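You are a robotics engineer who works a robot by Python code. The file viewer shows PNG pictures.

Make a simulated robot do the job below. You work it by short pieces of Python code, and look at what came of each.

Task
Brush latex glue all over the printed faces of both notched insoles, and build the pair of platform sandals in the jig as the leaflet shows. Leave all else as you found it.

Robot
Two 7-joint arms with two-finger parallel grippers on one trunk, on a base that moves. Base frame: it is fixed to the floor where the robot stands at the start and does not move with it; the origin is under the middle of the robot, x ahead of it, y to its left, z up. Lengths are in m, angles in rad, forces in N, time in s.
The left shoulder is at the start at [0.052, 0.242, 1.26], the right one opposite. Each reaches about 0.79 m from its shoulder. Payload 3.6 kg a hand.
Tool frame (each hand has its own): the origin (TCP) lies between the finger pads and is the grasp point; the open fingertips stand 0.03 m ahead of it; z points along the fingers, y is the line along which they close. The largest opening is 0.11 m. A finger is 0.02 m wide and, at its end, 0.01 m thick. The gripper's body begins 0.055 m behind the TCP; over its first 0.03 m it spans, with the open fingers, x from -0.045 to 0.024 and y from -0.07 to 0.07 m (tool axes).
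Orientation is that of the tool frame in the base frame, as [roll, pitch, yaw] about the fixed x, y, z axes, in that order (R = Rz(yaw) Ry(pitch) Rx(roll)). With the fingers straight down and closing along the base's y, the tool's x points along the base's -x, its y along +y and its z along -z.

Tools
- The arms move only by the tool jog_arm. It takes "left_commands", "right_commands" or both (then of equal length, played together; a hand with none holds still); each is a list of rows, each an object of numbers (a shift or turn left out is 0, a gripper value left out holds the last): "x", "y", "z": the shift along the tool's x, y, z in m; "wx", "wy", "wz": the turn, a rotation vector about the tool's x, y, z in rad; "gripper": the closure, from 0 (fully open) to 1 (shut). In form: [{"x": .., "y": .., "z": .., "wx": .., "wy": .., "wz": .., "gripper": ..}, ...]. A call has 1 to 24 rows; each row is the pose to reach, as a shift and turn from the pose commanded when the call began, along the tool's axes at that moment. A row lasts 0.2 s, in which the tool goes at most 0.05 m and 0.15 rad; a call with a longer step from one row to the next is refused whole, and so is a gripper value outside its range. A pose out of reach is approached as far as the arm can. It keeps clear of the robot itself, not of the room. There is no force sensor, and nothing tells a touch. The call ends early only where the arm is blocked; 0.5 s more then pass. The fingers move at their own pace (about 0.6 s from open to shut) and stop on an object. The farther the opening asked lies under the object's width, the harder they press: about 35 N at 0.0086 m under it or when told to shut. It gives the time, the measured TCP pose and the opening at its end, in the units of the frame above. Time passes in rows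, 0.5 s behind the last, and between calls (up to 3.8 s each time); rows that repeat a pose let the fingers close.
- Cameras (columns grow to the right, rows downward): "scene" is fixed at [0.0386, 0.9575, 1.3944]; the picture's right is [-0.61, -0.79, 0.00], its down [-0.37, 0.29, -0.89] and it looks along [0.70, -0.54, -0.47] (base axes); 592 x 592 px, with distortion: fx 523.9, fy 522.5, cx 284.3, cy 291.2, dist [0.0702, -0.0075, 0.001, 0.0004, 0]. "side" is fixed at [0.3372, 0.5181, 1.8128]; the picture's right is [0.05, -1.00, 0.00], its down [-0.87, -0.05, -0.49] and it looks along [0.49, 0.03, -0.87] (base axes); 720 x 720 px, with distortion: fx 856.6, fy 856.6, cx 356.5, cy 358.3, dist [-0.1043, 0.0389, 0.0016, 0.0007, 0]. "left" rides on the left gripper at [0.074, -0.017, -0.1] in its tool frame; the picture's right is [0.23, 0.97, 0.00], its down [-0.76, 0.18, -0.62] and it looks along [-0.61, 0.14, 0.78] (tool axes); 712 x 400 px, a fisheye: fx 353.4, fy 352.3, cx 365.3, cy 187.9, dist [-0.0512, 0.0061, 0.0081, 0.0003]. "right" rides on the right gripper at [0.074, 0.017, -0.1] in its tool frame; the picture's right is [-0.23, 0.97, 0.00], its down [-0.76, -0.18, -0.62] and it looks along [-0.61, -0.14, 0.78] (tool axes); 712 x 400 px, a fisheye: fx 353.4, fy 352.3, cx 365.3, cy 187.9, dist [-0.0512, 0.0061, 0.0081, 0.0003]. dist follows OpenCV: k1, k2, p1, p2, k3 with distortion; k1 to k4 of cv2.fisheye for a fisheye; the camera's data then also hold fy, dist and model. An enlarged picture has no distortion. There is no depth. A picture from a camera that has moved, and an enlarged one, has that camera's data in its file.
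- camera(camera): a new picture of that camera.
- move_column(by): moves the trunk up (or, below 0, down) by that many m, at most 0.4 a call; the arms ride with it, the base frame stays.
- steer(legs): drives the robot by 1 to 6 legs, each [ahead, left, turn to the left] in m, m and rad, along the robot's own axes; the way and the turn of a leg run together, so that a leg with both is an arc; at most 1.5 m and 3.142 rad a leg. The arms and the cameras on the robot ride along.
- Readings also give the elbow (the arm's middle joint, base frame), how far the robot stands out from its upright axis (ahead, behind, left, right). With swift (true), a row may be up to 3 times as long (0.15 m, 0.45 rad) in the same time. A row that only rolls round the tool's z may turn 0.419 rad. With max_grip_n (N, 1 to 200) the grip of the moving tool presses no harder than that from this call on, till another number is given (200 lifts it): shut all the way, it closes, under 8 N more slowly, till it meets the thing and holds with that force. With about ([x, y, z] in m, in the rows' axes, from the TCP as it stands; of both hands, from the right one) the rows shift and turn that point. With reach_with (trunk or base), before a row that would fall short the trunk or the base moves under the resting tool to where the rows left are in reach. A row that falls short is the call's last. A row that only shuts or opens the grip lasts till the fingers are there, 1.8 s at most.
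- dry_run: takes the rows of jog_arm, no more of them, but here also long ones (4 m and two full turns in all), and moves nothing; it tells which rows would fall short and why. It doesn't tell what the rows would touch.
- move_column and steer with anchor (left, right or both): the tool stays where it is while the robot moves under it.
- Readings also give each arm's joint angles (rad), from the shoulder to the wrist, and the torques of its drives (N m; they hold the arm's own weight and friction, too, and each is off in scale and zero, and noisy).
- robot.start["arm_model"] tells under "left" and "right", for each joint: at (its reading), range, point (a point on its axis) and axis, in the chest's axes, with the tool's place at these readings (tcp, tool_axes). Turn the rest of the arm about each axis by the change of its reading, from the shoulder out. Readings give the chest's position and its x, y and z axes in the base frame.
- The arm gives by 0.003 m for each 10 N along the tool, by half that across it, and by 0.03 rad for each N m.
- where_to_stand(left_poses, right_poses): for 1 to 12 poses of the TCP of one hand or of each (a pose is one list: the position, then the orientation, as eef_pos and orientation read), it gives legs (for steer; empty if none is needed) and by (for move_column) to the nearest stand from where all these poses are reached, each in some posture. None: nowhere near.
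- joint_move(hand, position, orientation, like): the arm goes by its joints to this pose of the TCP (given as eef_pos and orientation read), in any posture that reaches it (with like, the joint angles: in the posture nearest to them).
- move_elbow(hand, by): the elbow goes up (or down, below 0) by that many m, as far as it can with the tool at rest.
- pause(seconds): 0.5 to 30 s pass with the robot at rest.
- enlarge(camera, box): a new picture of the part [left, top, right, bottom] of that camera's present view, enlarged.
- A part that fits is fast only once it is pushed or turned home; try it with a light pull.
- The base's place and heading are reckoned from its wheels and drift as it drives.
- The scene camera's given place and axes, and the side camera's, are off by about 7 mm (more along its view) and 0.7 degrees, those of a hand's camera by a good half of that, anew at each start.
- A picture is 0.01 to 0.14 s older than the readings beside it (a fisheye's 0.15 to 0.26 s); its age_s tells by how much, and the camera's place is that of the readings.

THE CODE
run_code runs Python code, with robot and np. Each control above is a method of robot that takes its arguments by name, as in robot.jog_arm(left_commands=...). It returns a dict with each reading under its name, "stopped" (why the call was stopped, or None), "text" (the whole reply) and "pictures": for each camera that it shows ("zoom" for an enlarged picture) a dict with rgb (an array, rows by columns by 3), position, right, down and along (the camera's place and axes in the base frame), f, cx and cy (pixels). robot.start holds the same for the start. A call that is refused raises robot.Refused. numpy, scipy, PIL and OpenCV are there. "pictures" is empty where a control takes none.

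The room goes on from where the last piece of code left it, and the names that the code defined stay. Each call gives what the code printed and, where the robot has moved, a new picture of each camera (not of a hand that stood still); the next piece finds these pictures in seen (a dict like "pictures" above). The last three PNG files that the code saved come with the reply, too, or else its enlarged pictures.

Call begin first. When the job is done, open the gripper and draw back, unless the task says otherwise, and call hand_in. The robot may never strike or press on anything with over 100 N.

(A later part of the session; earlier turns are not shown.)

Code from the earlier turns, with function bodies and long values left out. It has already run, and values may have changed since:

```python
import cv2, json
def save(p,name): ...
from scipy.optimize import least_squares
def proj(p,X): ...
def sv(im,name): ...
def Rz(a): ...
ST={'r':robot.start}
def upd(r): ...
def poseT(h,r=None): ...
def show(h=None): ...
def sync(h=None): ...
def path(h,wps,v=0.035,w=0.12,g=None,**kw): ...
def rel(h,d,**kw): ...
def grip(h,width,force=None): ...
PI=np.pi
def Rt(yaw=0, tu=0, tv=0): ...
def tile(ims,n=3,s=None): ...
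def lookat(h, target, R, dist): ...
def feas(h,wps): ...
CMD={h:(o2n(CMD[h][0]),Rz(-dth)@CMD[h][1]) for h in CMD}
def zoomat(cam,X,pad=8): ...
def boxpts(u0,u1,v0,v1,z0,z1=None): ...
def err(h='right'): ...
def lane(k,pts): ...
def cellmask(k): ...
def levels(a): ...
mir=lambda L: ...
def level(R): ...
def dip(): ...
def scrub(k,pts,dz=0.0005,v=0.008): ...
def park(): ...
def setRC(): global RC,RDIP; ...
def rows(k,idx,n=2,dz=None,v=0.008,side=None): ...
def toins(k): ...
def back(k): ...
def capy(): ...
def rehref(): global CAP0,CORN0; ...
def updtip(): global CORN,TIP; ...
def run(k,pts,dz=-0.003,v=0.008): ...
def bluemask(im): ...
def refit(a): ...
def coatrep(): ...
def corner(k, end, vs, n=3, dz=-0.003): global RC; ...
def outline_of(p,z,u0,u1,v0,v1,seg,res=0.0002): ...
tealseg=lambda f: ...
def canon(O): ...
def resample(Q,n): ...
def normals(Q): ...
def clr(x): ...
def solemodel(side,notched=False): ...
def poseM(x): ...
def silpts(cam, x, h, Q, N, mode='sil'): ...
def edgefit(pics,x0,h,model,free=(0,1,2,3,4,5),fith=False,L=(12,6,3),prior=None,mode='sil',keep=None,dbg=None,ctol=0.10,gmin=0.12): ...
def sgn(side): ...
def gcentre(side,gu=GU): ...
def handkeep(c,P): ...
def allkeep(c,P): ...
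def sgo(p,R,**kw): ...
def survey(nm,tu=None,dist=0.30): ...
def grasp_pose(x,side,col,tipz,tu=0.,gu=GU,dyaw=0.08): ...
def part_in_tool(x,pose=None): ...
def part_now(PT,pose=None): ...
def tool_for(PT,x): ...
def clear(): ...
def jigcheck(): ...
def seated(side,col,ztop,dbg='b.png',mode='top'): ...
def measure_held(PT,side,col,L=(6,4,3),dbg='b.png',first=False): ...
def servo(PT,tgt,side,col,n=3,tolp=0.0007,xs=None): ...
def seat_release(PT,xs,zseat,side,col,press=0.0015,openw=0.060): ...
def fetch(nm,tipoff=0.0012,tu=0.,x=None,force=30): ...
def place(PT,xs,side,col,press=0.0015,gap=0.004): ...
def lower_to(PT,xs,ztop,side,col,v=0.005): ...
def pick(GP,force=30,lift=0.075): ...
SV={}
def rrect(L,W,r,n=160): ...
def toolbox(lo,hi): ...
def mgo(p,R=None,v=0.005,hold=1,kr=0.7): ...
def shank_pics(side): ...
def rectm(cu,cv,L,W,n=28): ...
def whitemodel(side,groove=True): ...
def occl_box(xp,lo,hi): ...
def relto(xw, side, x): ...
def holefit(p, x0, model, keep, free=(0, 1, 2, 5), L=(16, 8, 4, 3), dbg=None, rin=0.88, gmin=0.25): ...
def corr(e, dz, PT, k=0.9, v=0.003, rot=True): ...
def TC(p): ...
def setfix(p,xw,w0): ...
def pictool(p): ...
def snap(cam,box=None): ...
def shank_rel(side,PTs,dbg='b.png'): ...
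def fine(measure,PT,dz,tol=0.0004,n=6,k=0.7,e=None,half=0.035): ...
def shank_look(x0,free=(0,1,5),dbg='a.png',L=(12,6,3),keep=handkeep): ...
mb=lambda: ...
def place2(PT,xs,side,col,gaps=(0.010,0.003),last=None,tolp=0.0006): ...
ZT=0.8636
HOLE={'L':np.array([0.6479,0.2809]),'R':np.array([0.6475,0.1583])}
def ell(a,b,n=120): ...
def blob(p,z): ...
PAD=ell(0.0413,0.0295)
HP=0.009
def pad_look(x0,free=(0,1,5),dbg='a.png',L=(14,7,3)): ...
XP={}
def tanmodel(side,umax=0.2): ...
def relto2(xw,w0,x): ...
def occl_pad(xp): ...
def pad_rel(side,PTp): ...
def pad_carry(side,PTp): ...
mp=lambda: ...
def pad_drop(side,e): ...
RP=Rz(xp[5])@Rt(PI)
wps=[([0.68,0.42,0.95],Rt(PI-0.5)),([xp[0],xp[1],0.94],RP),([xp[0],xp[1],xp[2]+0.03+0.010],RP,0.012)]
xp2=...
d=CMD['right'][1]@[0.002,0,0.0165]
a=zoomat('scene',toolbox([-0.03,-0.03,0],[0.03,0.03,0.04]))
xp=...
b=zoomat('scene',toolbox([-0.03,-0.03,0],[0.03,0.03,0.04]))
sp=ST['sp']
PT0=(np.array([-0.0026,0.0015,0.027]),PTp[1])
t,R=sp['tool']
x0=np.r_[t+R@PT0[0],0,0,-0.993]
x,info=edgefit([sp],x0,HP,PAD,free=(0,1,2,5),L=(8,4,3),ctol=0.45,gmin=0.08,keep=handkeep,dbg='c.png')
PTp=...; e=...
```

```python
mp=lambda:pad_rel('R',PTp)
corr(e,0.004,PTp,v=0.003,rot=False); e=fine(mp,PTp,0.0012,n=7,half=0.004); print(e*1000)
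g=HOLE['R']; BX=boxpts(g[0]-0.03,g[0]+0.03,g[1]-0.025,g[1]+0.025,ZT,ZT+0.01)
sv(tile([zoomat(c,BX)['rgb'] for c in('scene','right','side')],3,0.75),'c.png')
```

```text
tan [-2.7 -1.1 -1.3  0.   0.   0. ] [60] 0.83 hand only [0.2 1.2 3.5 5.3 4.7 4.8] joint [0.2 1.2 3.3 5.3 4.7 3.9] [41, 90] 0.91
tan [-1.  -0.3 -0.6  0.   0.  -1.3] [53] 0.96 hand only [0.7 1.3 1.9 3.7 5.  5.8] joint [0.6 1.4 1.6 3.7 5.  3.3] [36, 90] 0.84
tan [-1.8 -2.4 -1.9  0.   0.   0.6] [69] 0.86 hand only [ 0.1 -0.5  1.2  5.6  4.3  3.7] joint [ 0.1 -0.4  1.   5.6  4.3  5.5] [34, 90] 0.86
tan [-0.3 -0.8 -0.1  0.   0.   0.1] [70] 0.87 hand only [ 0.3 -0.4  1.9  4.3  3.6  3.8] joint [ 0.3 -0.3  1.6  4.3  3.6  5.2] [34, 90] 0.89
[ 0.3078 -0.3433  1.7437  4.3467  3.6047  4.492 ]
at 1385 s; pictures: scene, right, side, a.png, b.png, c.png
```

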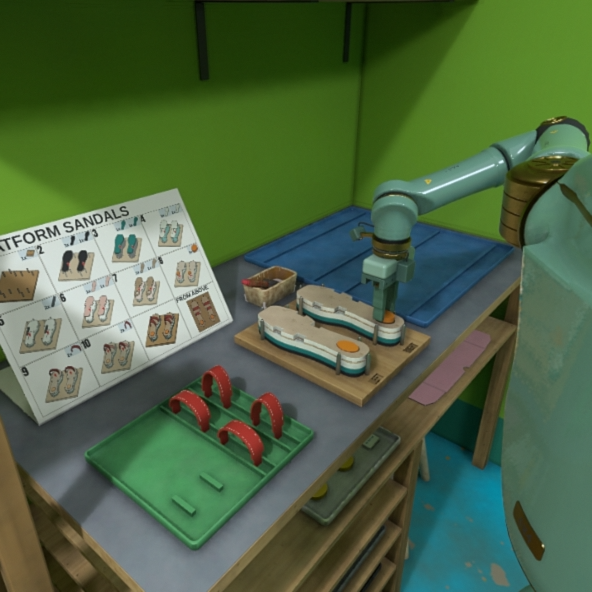

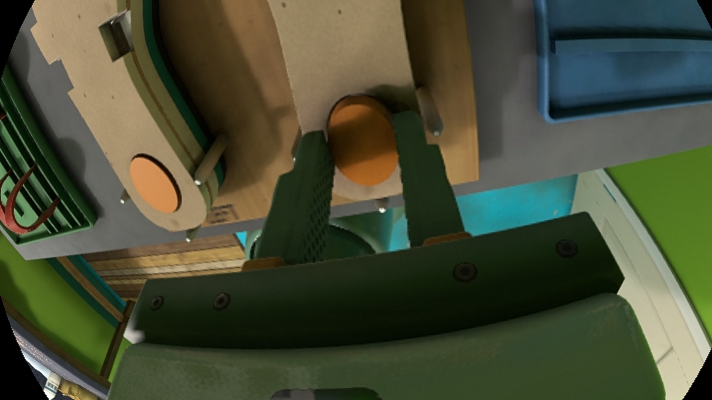

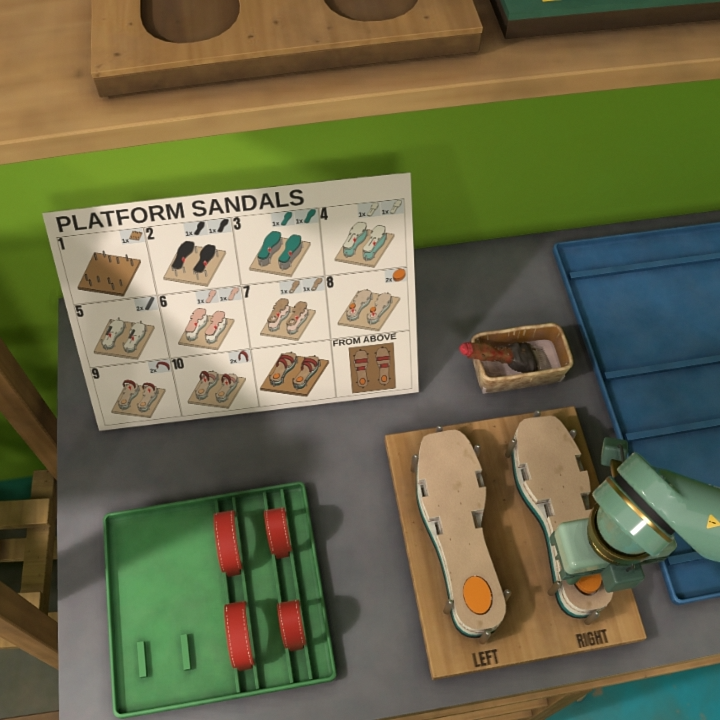

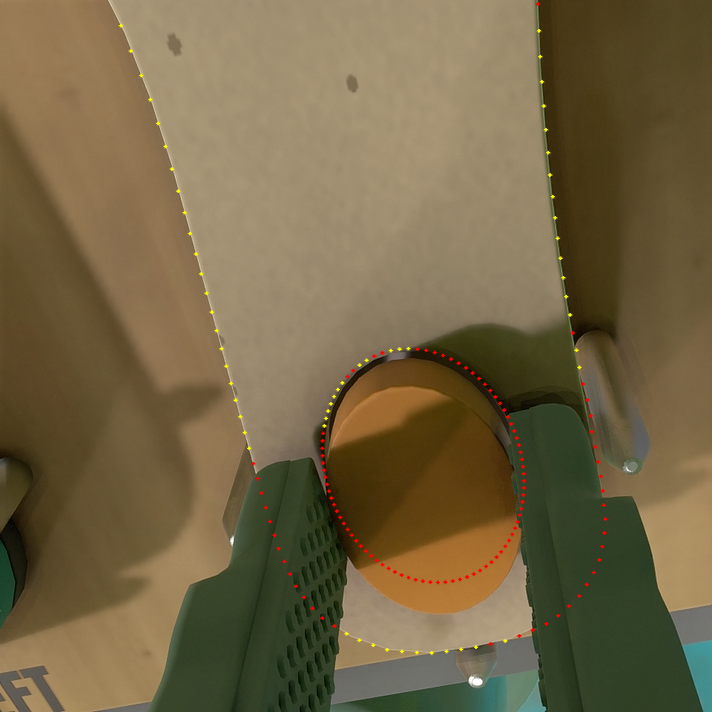

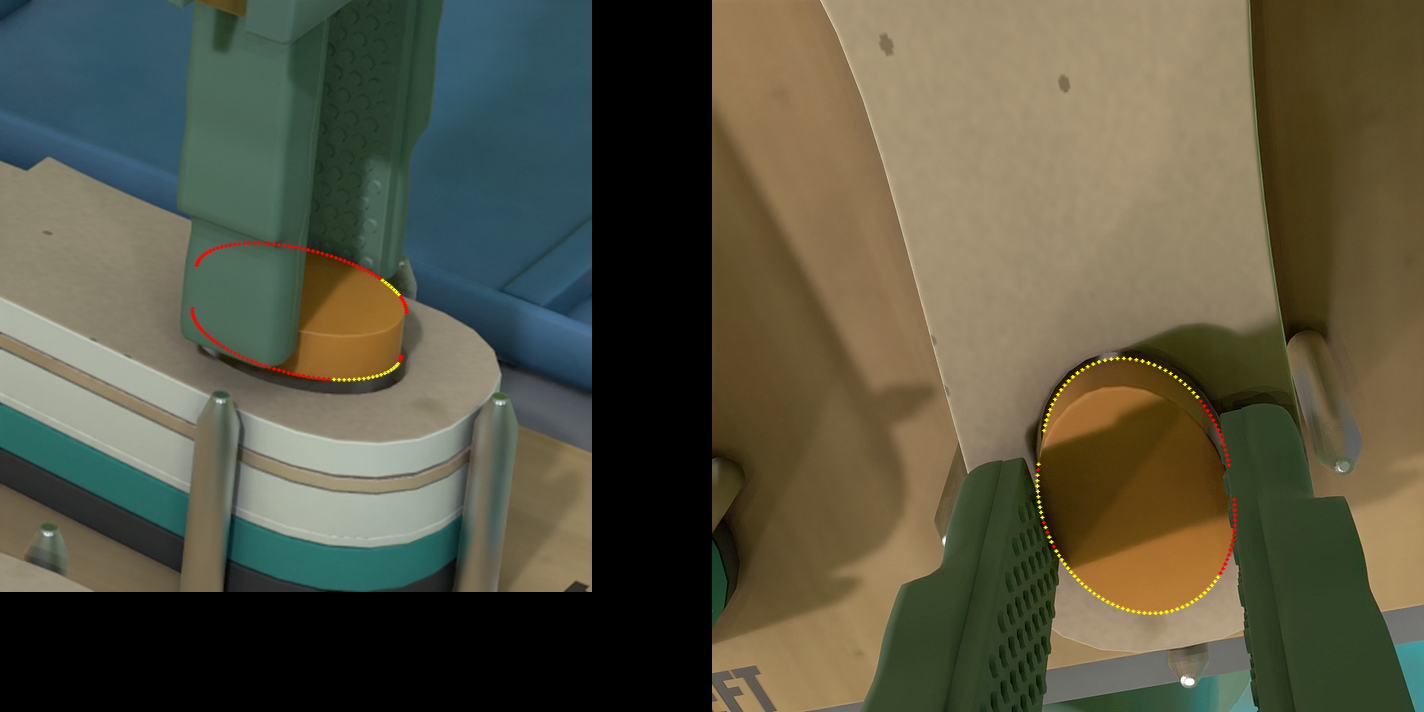

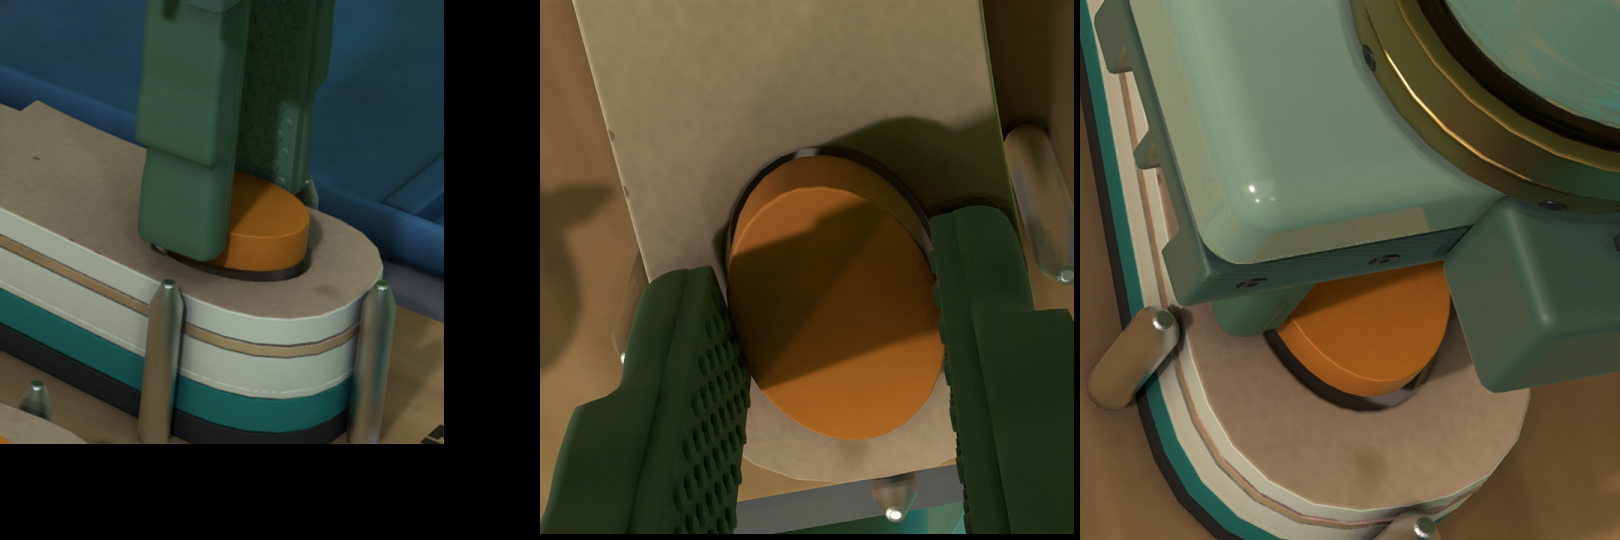

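```python
rel('right',[-0.0007,0.0001,-0.0006],v=0.001,hold=1); upd(robot.pause(seconds=0.5)); e=mp()
if max(abs(e[0]+0.0003),abs(e[1]))<0.0007: pad_drop('R',e)
else: sv(tile([zoomat(c,BX)['rgb'] for c in('scene','right','side')],3,0.75),'c.png')
```

```text
tan [-1.8 -1.  -0.5  0.   0.  -1.2] [62] 0.81 hand only [-0.1  0.4  1.6  4.8  4.6  5.1] joint [-0.2  0.5  1.3  4.8  4.6  4.5] [34, 90] 0.89
[ 0.4  2.6  1.1  6.4  7.6 -0.5]
at 1391 s; pictures: scene, right, side, a.png, b.png, c.png
```

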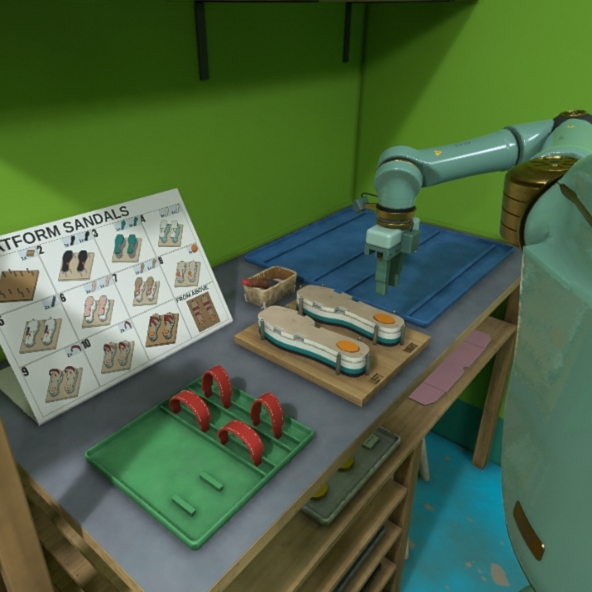

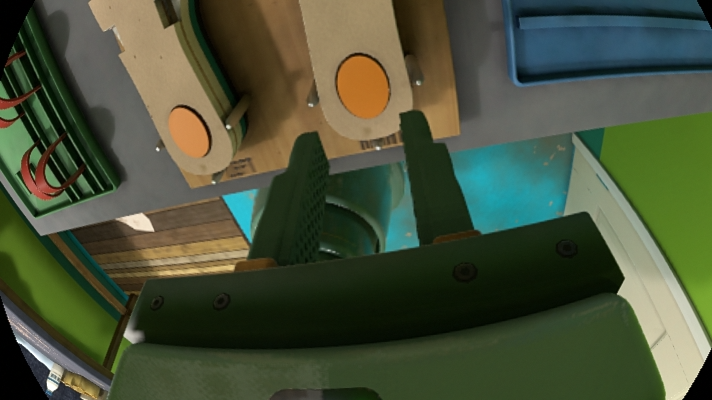

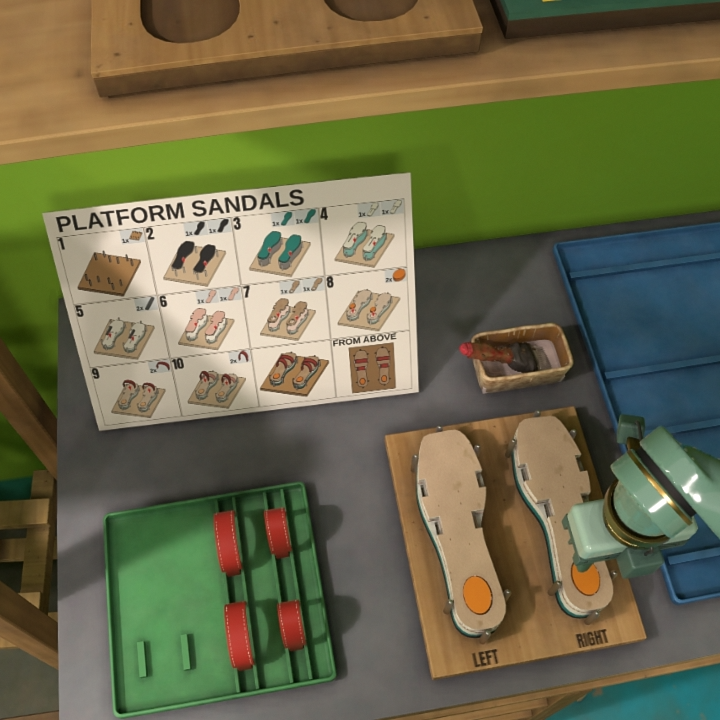

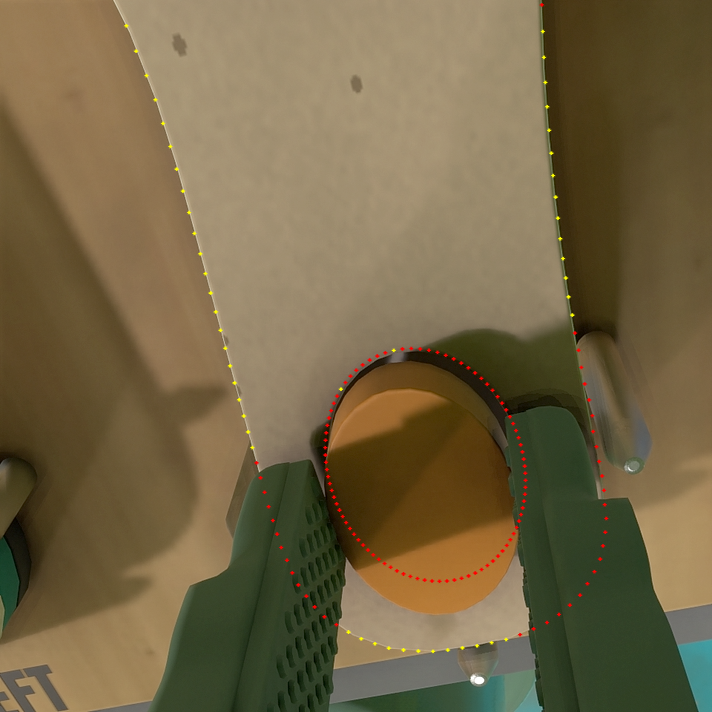

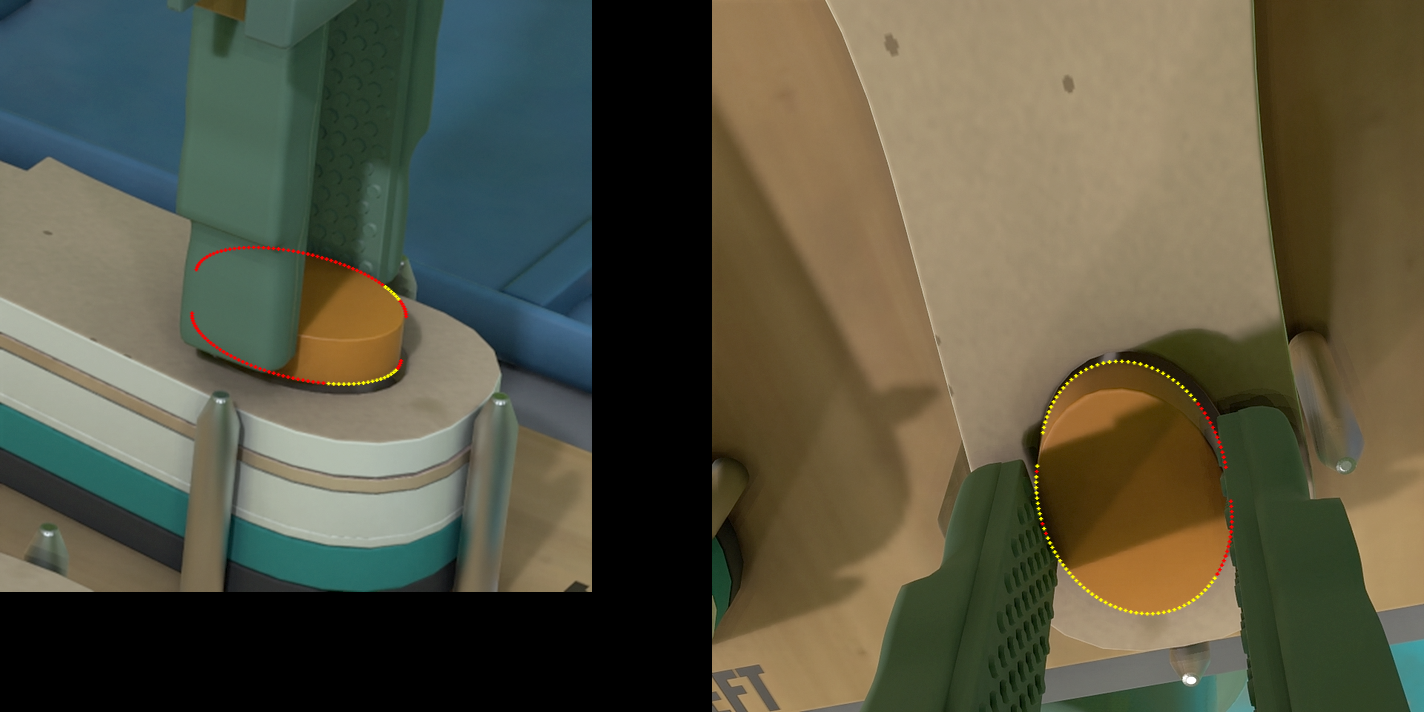

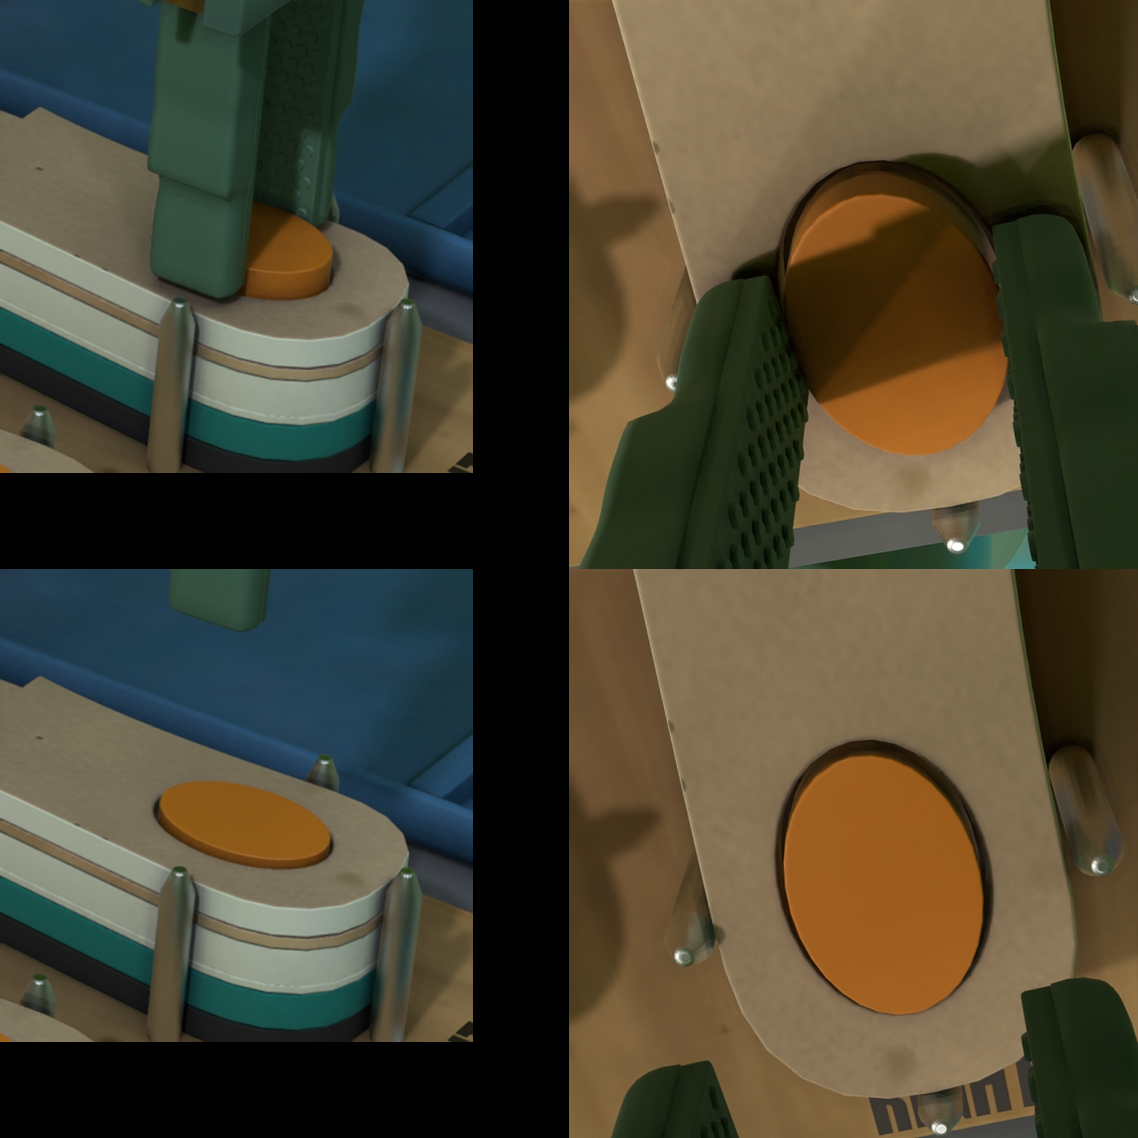

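```python
def padpose(side):
    g=HOLE[side]; BX=boxpts(g[0]-0.03,g[0]+0.03,g[1]-0.025,g[1]+0.025,ZT,ZT+0.005)
    ps=[zoomat('scene',BX),zoomat('side',BX)]
    x,i2=edgefit(ps,np.r_[g,ZT+0.0012,0,0,0],0.0,PAD,free=(0,1,2,5),mode='top',L=(8,4,3),ctol=0.2,gmin=0.1,dbg='a.png' if side=='L' else 'b.png'); print('pad',side,((x[:6]-np.r_[g,ZT,0,0,0])*1000).round(1),i2['n'],i2['inl']); return x
def away(): sync('right'); sgo([0.76,0.0,1.0],Rt(PI,0.1,0))
away(); padpose('L'); padpose('R')
grip('right',0.0,force=30)
for s in 'RL':
    g=HOLE[s]; sync('right')
    path('right',[([g[0],g[1],0.95],Rt(PI)),([g[0],g[1],ZT+0.0012+0.03+0.008],None,0.012)]); mgo([g[0],g[1],ZT+0.0012+0.03+0.003],Rt(PI),v=0.003)
    t0=np.array(ST['r']['right_joint torques']); z0=poseT('right')[0][2]
    rel('right',[0,0,-0.008],v=0.001,hold=2); print(s,'moved',round((poseT('right')[0][2]-z0)*1000,1),'dtau',np.round(np.array(ST['r']['right_joint torques'])-t0,1))
    rel('right',[0,0,0.012],v=0.003); rel('right',[0,0,0.05],v=0.025)
away(); padpose('L'); padpose('R')
```

```text
pad L [ 0.   1.2  1.5  0.   0.  -3.1] [120, 120] 0.99
pad R [-0.7 -0.1  1.4  0.   0.   6.2] [120, 120] 0.99
mgo err [ 1.2 -1.4  1.2 -4.6  1.  -0.8]
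R moved -5.0 dtau [-1.  -0.7 -1.5  0.1  0.1 -0.1 -0. ]
mgo err [ 0.8  0.1  0.9  6.6 -1.   0.2]
L moved -4.9 dtau [-1.7  0.1 -2.1 -0.1  0.2  0.2 -0. ]
pad L [-0.2  1.   1.5  0.   0.  -3.5] [120, 120] 0.99
pad R [-0.7 -0.1  1.4  0.   0.   6. ] [120, 120] 0.98
at 1412 s; pictures: scene, right, side, a.png, b.png
```

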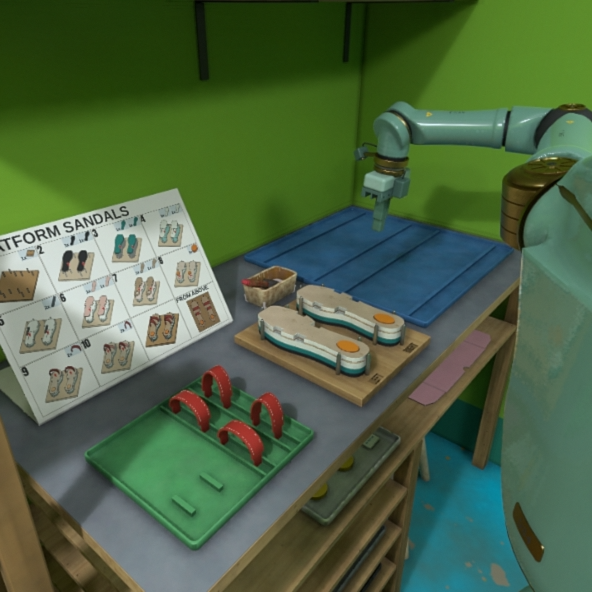

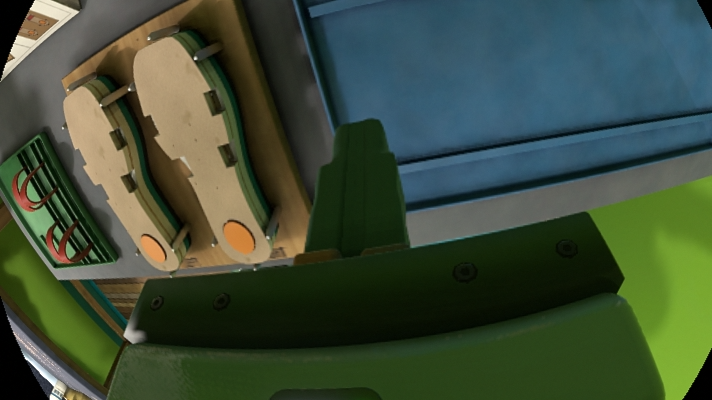

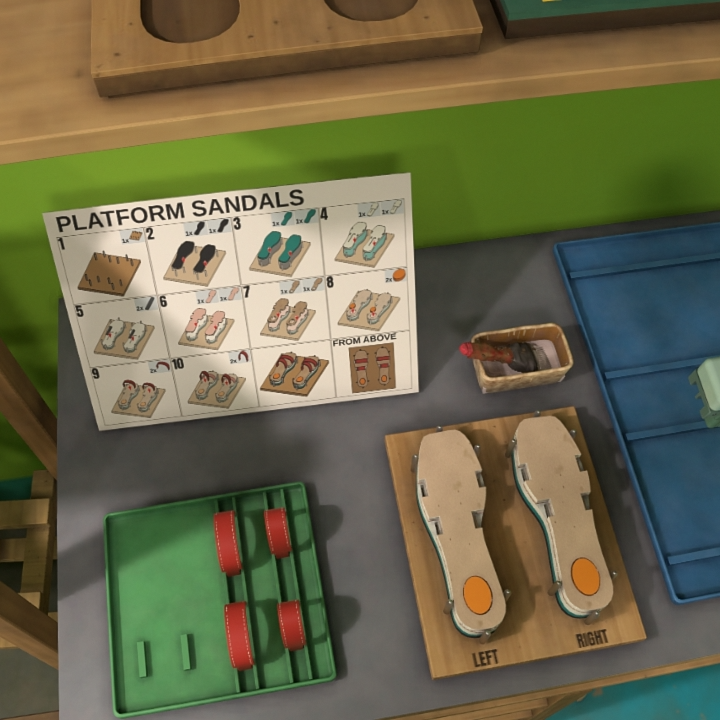

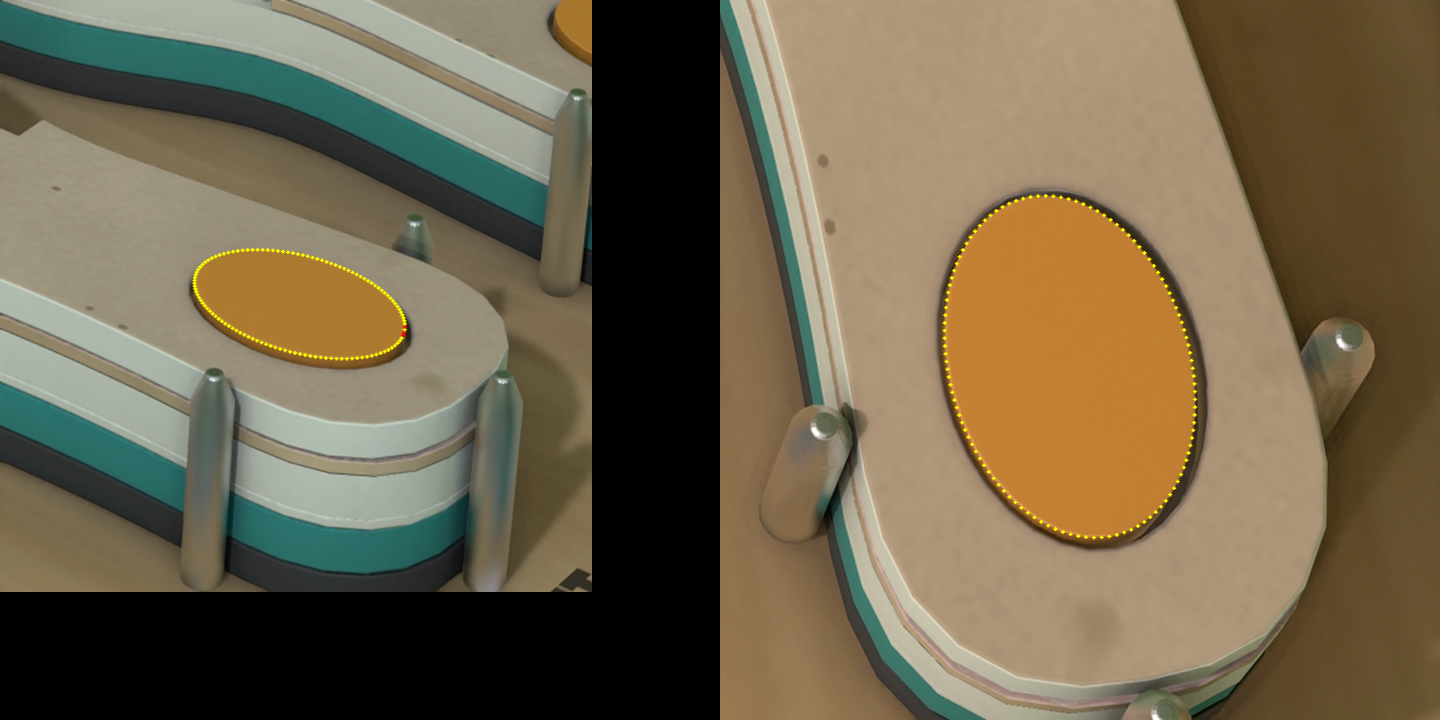

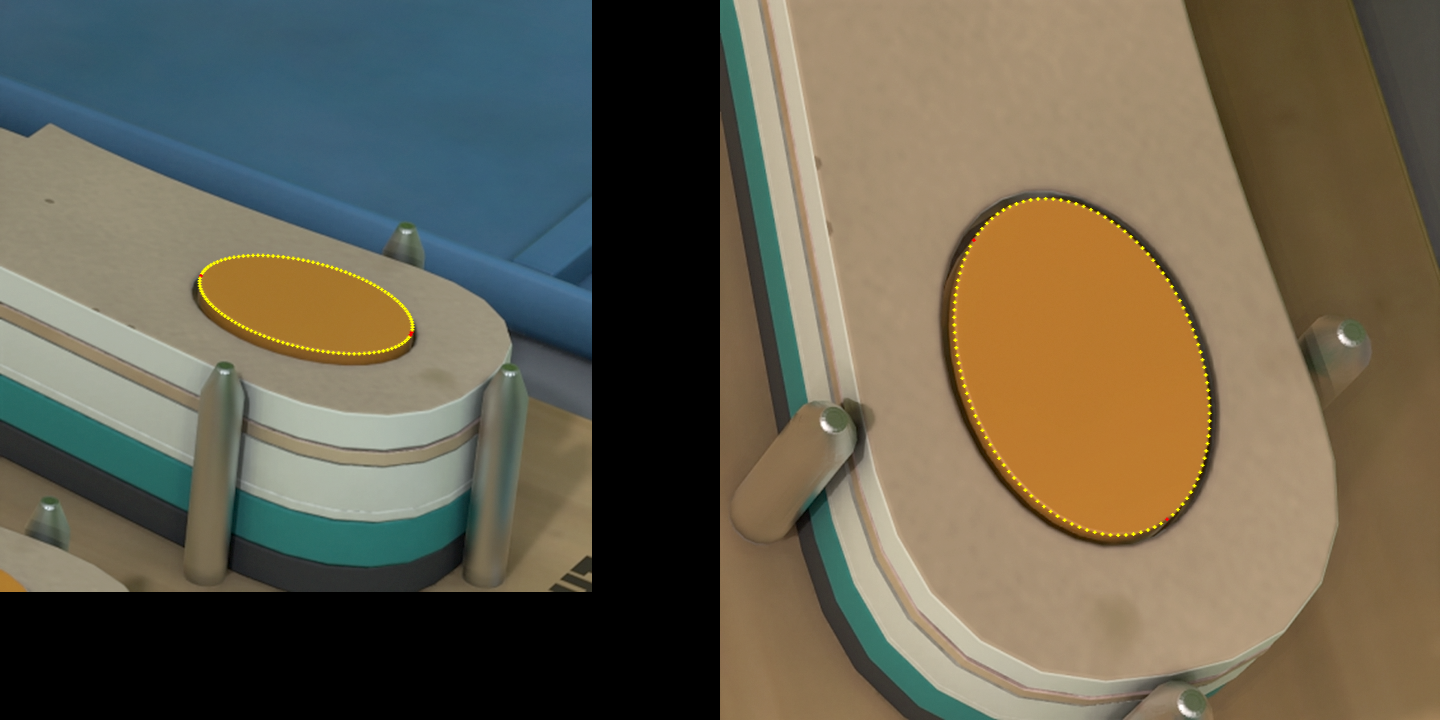

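```python
FX={}
for nm,tg in dict(wn=[0.654,0.551],wf=[0.765,0.553],nn=[0.654,0.491],nf=[0.772,0.493]).items():
    BX=boxpts(tg[0]-0.04,tg[0]+0.04,tg[1]-0.02,tg[1]+0.015,0.805,0.868); FX[nm]=[zoomat('scene',BX),zoomat('side',BX)]
sv(tile([(255*(FX[k][0]['rgb']/255.)**0.75).astype(np.uint8) for k in('wn','wf','nn','nf')],2),'a.png')
grip('right',0.11); sync('right')
path('right',[([0.70,0.3,1.0],Rt(-2.2))])
for nm,tg,R,d in [('wn1',[0.654,0.551,0.83],Rt(-PI/2,0,-0.45),0.22),('wf1',[0.765,0.553,0.83],Rt(-PI/2,0,-0.45),0.22)]:
    pp=lookat('right',tg,R,d); print(nm,pp.round(3))
    if nm=='wn1': sgo(pp+[0,0,0.06],R)
    sgo(pp,R); upd(robot.pause(seconds=0.5))
    SV[nm]=zoomat('right',boxpts(tg[0]-0.045,tg[0]+0.045,tg[1]-0.07,tg[1]+0.015,0.805,0.865))
sv(tile([SV[k]['rgb'] for k in ('wn1','wf1')],2),'b.png')
```

```text
wn1 [0.666 0.612 0.908]
wf1 [0.777 0.614 0.908]
at 1421 s; pictures: scene, right, side, a.png, b.png
```

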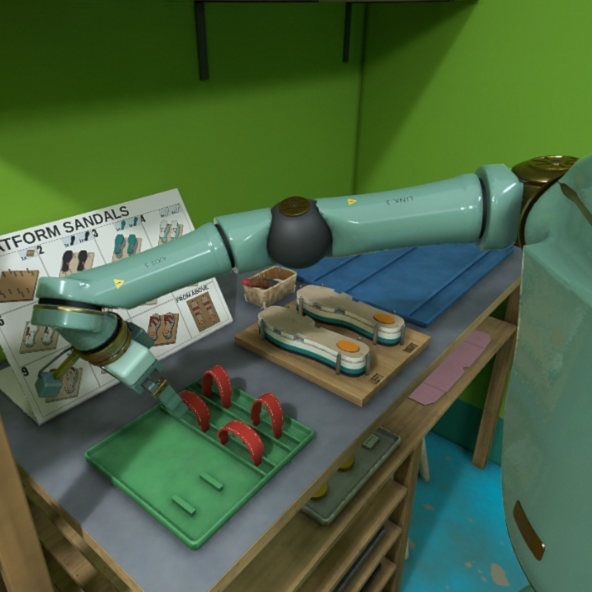

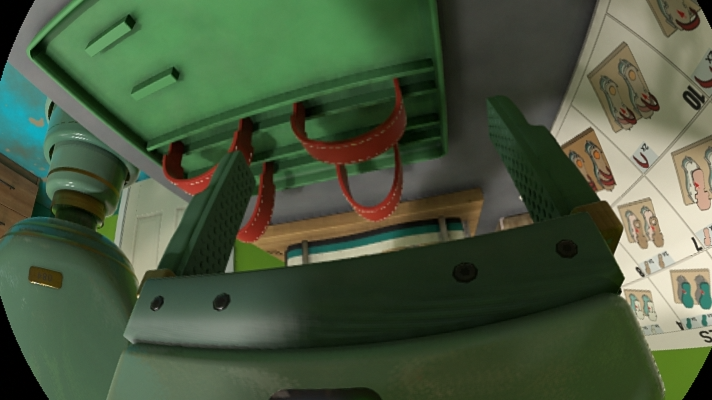

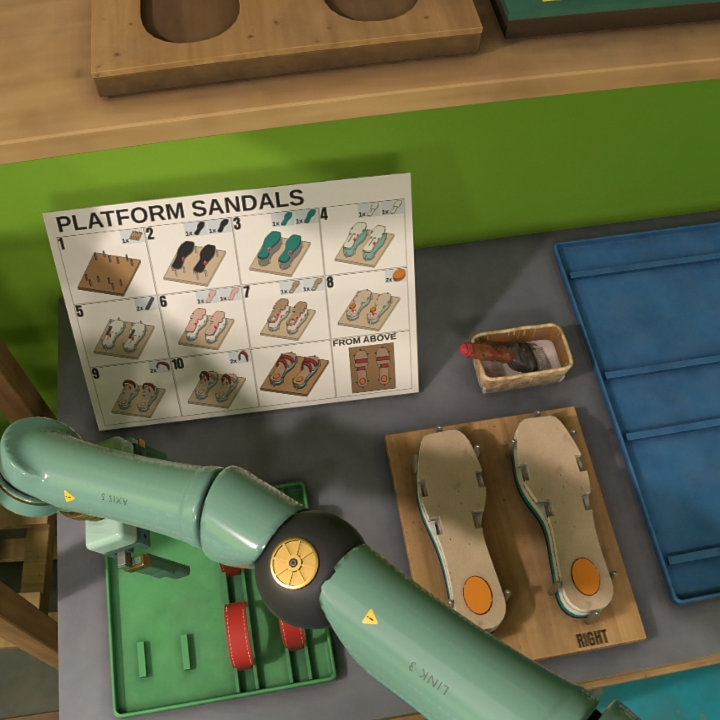

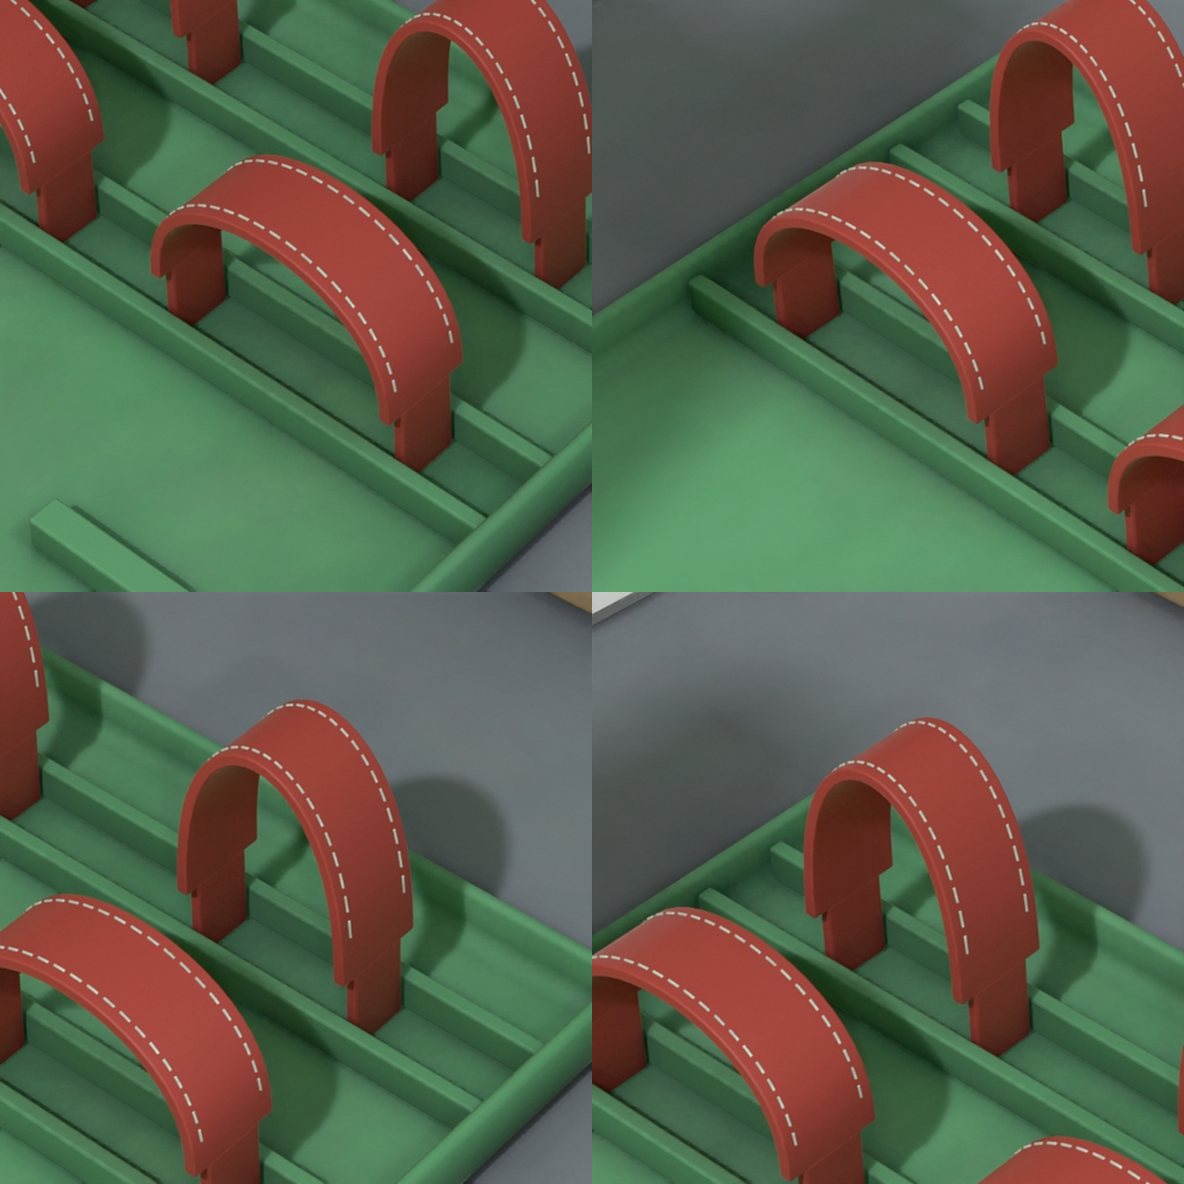

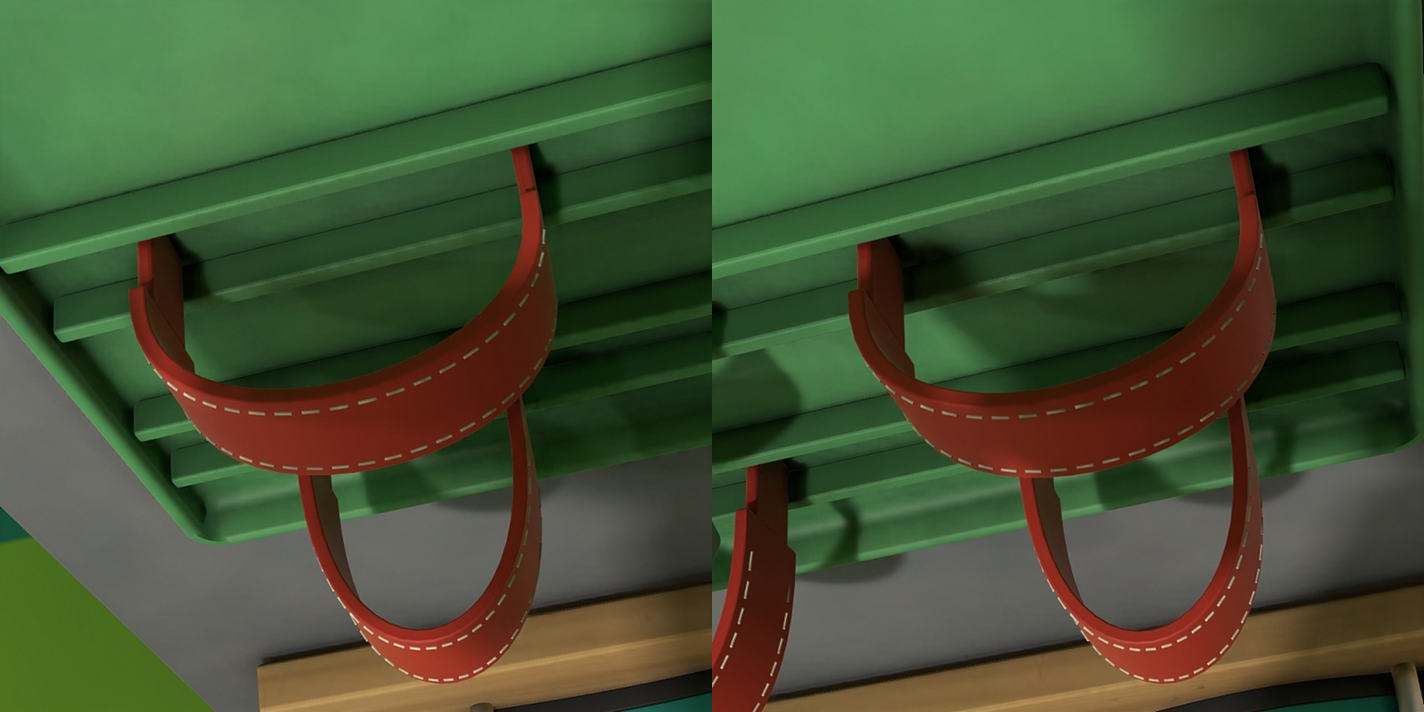

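```python
sync('right'); path('right',[([0.72,0.56,0.98],Rt(-PI/2,0,-0.1)),([0.70,0.45,1.0],Rt(-PI/2))])
def strapmesh(s):
    a,b,t,W,Wt,Lt,tt,st=s; n=32; th=np.linspace(0,PI,n+1)
    c=np.c_[a*np.cos(th),Lt+st+b*np.sin(th)]; nr=np.c_[b*np.cos(th),a*np.sin(th)]; nr/=np.linalg.norm(nr,axis=1,keepdims=True)
    c=np.vstack([[a,Lt],c,[-a,Lt]]); nr=np.vstack([[1,0],nr,[-1,0]]); m=len(c)
    o=c+nr*t/2; i_=c-nr*t/2
    V=[np.c_[np.full(m,sx*W/2),q] for q in(o,i_) for sx in(1,-1)]
    for sy in(1,-1):
        V.append(np.array([[sx*Wt/2,sy*a+k*tt/2,z] for z in(0,Lt) for sx,k in((1,1),(-1,1),(-1,-1),(1,-1))]))
    return np.vstack(V),m
def straptopo():
    V,m=strapmesh([.03,.03,.003,.025,.015,.02,.003,.001]); F=[];E=[]; r=[0,m,3*m,2*m]
    for k in range(m-1):
        for j in range(4):
            A,B=r[j],r[(j+1)%4]; F.append([A+k,B+k,B+k+1,A+k+1]); E.append((A+k,A+k+1,1 if 0<k<m-2 else 0))
    for k in range(1,m-1): E.append((k,m+k,6))
    for k in(0,m-1):
        F.append([q+k for q in r]); E+=[(r[j]+k,r[(j+1)%4]+k,10 if j%2==0 else 1) for j in range(4)]
    for b0 in(4*m,4*m+8):
        F+=[[b0,b0+1,b0+2,b0+3]]+[[b0+j,b0+(j+1)%4,b0+4+(j+1)%4,b0+4+j] for j in range(4)]
        E+=[(b0+j,b0+4+j,12) for j in range(4)]+[(b0+j,b0+(j+1)%4,9 if j%2==0 else 2) for j in range(4)]
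    S=np.array([(a,b,(k+0.5)/n*0.9+0.05) for a,b,n in E for k in range(n)]); return np.array(F),S[:,0].astype(int),S[:,1].astype(int),S[:,2:]
SF,SA,SB,SW=straptopo()
def spts(x,s):
    t,R=poseM(x); V=strapmesh(s)[0]@R.T+t; return V,V[SA]*(1-SW)+V[SB]*SW
def strapfit(pics,x0,s0,free=(0,1,2,3,4,5),sfree=(),L=(12,6,3),keep=None,dbg=None,prior=None,xs_=None):
    # x0: one pose, or one pose per picture (then xs_ lists the pose index of each picture)
    X=np.atleast_2d(np.array(x0,float)).copy(); X0=X.copy(); s=np.array(s0,float); ix=xs_ or [0]*len(pics); fr=list(free); sf=list(sfree); cams=[TC(p) for p in pics]
    prior=np.array([.02,.02,.02,.1,.1,.1] if prior is None else prior)
    ims=[cv2.GaussianBlur(np.sqrt(p['rgb'].astype(np.float32)+2),(0,0),0.8) for p in pics]
    def unpack(y):
        XX=X.copy(); XX[:,fr]=y[:len(X)*len(fr)].reshape(len(X),-1); ss=s.copy(); ss[sf]=y[len(X)*len(fr):]; return XX,ss
    for Lp in L:
        D=[]
        for c,im,k_ in zip(cams,ims,ix):
            V,P=spts(X[k_],s); uvV=proj(c,V); H,Wd=im.shape[:2]; M=np.zeros((H*2,Wd*2),np.uint8)
            for f_ in SF: cv2.fillConvexPoly(M,np.round(np.clip((uvV[f_]*2+0.5)*16,-3e5,3e5)).astype(np.int32),1,8,4)
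            uv=proj(c,P); tg=uvV[SB]-uvV[SA]; ln=np.linalg.norm(tg,axis=1); tg/=ln[:,None]+1e-9; n=np.c_[tg[:,1],-tg[:,0]]
            def at(q): q=np.round(q*2+0.5).astype(int); return M[np.clip(q[:,1],0,2*H-1),np.clip(q[:,0],0,2*Wd-1)]
            a1,a2=at(uv+n*0.9),at(uv-n*0.9); n*=np.where(a1>0,-1,1)[:,None]
            ins=(a1!=a2)&(at(uv+n*3)==0)&(at(uv-n*3)==1)&(ln>1.5)&(uv>Lp+5).all(1)&(uv[:,0]<Wd-Lp-5)&(uv[:,1]<H-Lp-5)
            if keep is not None: ins&=keep(c,P)
            idx=np.nonzero(ins)[0]
            if len(idx)<4: D.append(None); continue
            uv,n,tg=uv[idx],n[idx],tg[idx]; sv_=np.arange(-Lp-4,Lp+4.01,0.5); prof=0
            for o_ in(-1.2,0,1.2):
                xy=uv[:,None]+n[:,None]*sv_[None,:,None]+tg[:,None]*o_; prof=prof+cv2.remap(im,xy[:,:,0].astype(np.float32),xy[:,:,1].astype(np.float32),cv2.INTER_LINEAR)/3
            g=np.linalg.norm(prof[:,2:]-prof[:,:-2],axis=2); sc=sv_[1:-1]; q=prof**2; red=(q[...,0]-q[...,1])/q.sum(2)
            rin=np.roll(red,5,axis=1)[:,1:-1]; rout=np.roll(red,-6,axis=1)[:,1:-1]
            score=g*np.exp(-0.5*(sc/Lp)**2)*(np.abs(sc)<=Lp)*(rin>0.24)*(rout<0.22)*(rin-rout>0.12)
            k=np.clip(score.argmax(1),1,g.shape[1]-2); ii=np.arange(len(k)); den=g[ii,k-1]-2*g[ii,k]+g[ii,k+1]
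            off=sc[k]+0.5*np.clip(0.5*(g[ii,k-1]-g[ii,k+1])/np.where(den<-1e-6,den,-1),-1,1)
            D.append((idx,uv+n*off[:,None],n,score[ii,k]>0.15))
        def f(y):
            XX,ss=unpack(y); PP=[spts(x,ss)[1] for x in XX]
            return np.concatenate([((proj(c,PP[k_][d[0]])-d[1])*d[2]).sum(1)[d[3]] for c,d,k_ in zip(cams,D,ix) if d is not None]+[(((XX-X0)/prior)[:,fr]*0.8).ravel()])
        o=least_squares(f,np.r_[X[:,fr].ravel(),s[sf]],loss='cauchy',f_scale=max(0.7,Lp/5),x_scale=1e-3); X,s=unpack(o.x)
    r=o.fun[:-len(fr)*len(X)]; sd=np.sqrt(np.diag(np.linalg.pinv(o.jac.T@o.jac)))
    info=dict(n=[0 if d is None else int(d[3].sum()) for d in D],inl=round(float((np.abs(r)<1).mean()),2),med=round(float(np.median(np.abs(r))),2),sd=(sd*1000).round(2))
    if dbg:
        out=[]
        for p,c,d,k_ in zip(pics,cams,D,ix):
            im=(255*(p['rgb']/255.)**0.75).astype(np.uint8)
            if d is not None:
                uv=proj(c,spts(X[k_],s)[1][d[0]]); res=np.abs(((uv-d[1])*d[2]).sum(1))
                for a,ok,rr in zip(uv,d[3],res): cv2.circle(im,(int(a[0]*16),int(a[1]*16)),18,(255,255,0) if ok and rr<1 else (0,80,255),-1,cv2.LINE_AA,4)
            out.append(im)
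        sv(tile(out,min(3,len(out)),0.72 if len(out)>2 else None),dbg)
    return (X[0] if len(X)==1 else X),s,info
S0={'front':[0.0337,0.025,0.003,0.025,0.0155,0.019,0.003,0.001],'rear':[0.0223,0.037,0.003,0.025,0.0155,0.019,0.003,0.001]}
XS={}
for nm,k,c0 in(('wn','front',[0.654,0.549]),('nn','rear',[0.654,0.489])):
    x,s,info=strapfit(FX[nm],[c0[0],c0[1],0.807,0,0,-PI/2],S0[k],free=(0,1,2,5),sfree=(1,),L=(25,15,8))
    x,s,info=strapfit(FX[nm],x,s,free=(0,1,2,5),sfree=(0,1,2,3,4,5,6,7),L=(8,5,3,3),dbg='a.png' if k=='front' else 'b.png'); XS[nm]=(x,s); print(nm,x.round(4),(s*1000).round(2),info)
```

```text
wn [ 0.656   0.5464  0.8062  0.      0.     -1.5564] [33.69 25.56  2.57 23.53 15.76 21.08  1.72  4.01] {'n': [121, 80], 'inl': 0.86, 'med': 0.33, 'sd': array([0.06, 0.03, 0.26, 1.18, 0.05, 0.54, 0.19, 0.06, 0.27, 0.37, 0.3 , 0.59])}
nn [ 0.657   0.4871  0.8063  0.      0.     -1.5568] [22.33 39.68  2.26 23.69 15.67 20.84  1.83  7.86] {'n': [116, 93], 'inl': 0.89, 'med': 0.27, 'sd': array([0.05, 0.03, 0.2 , 1.97, 0.05, 0.77, 0.16, 0.05, 0.17, 0.33, 0.2 , 0.77])}
at 1423 s; pictures: scene, right, side, a.png, b.png
```

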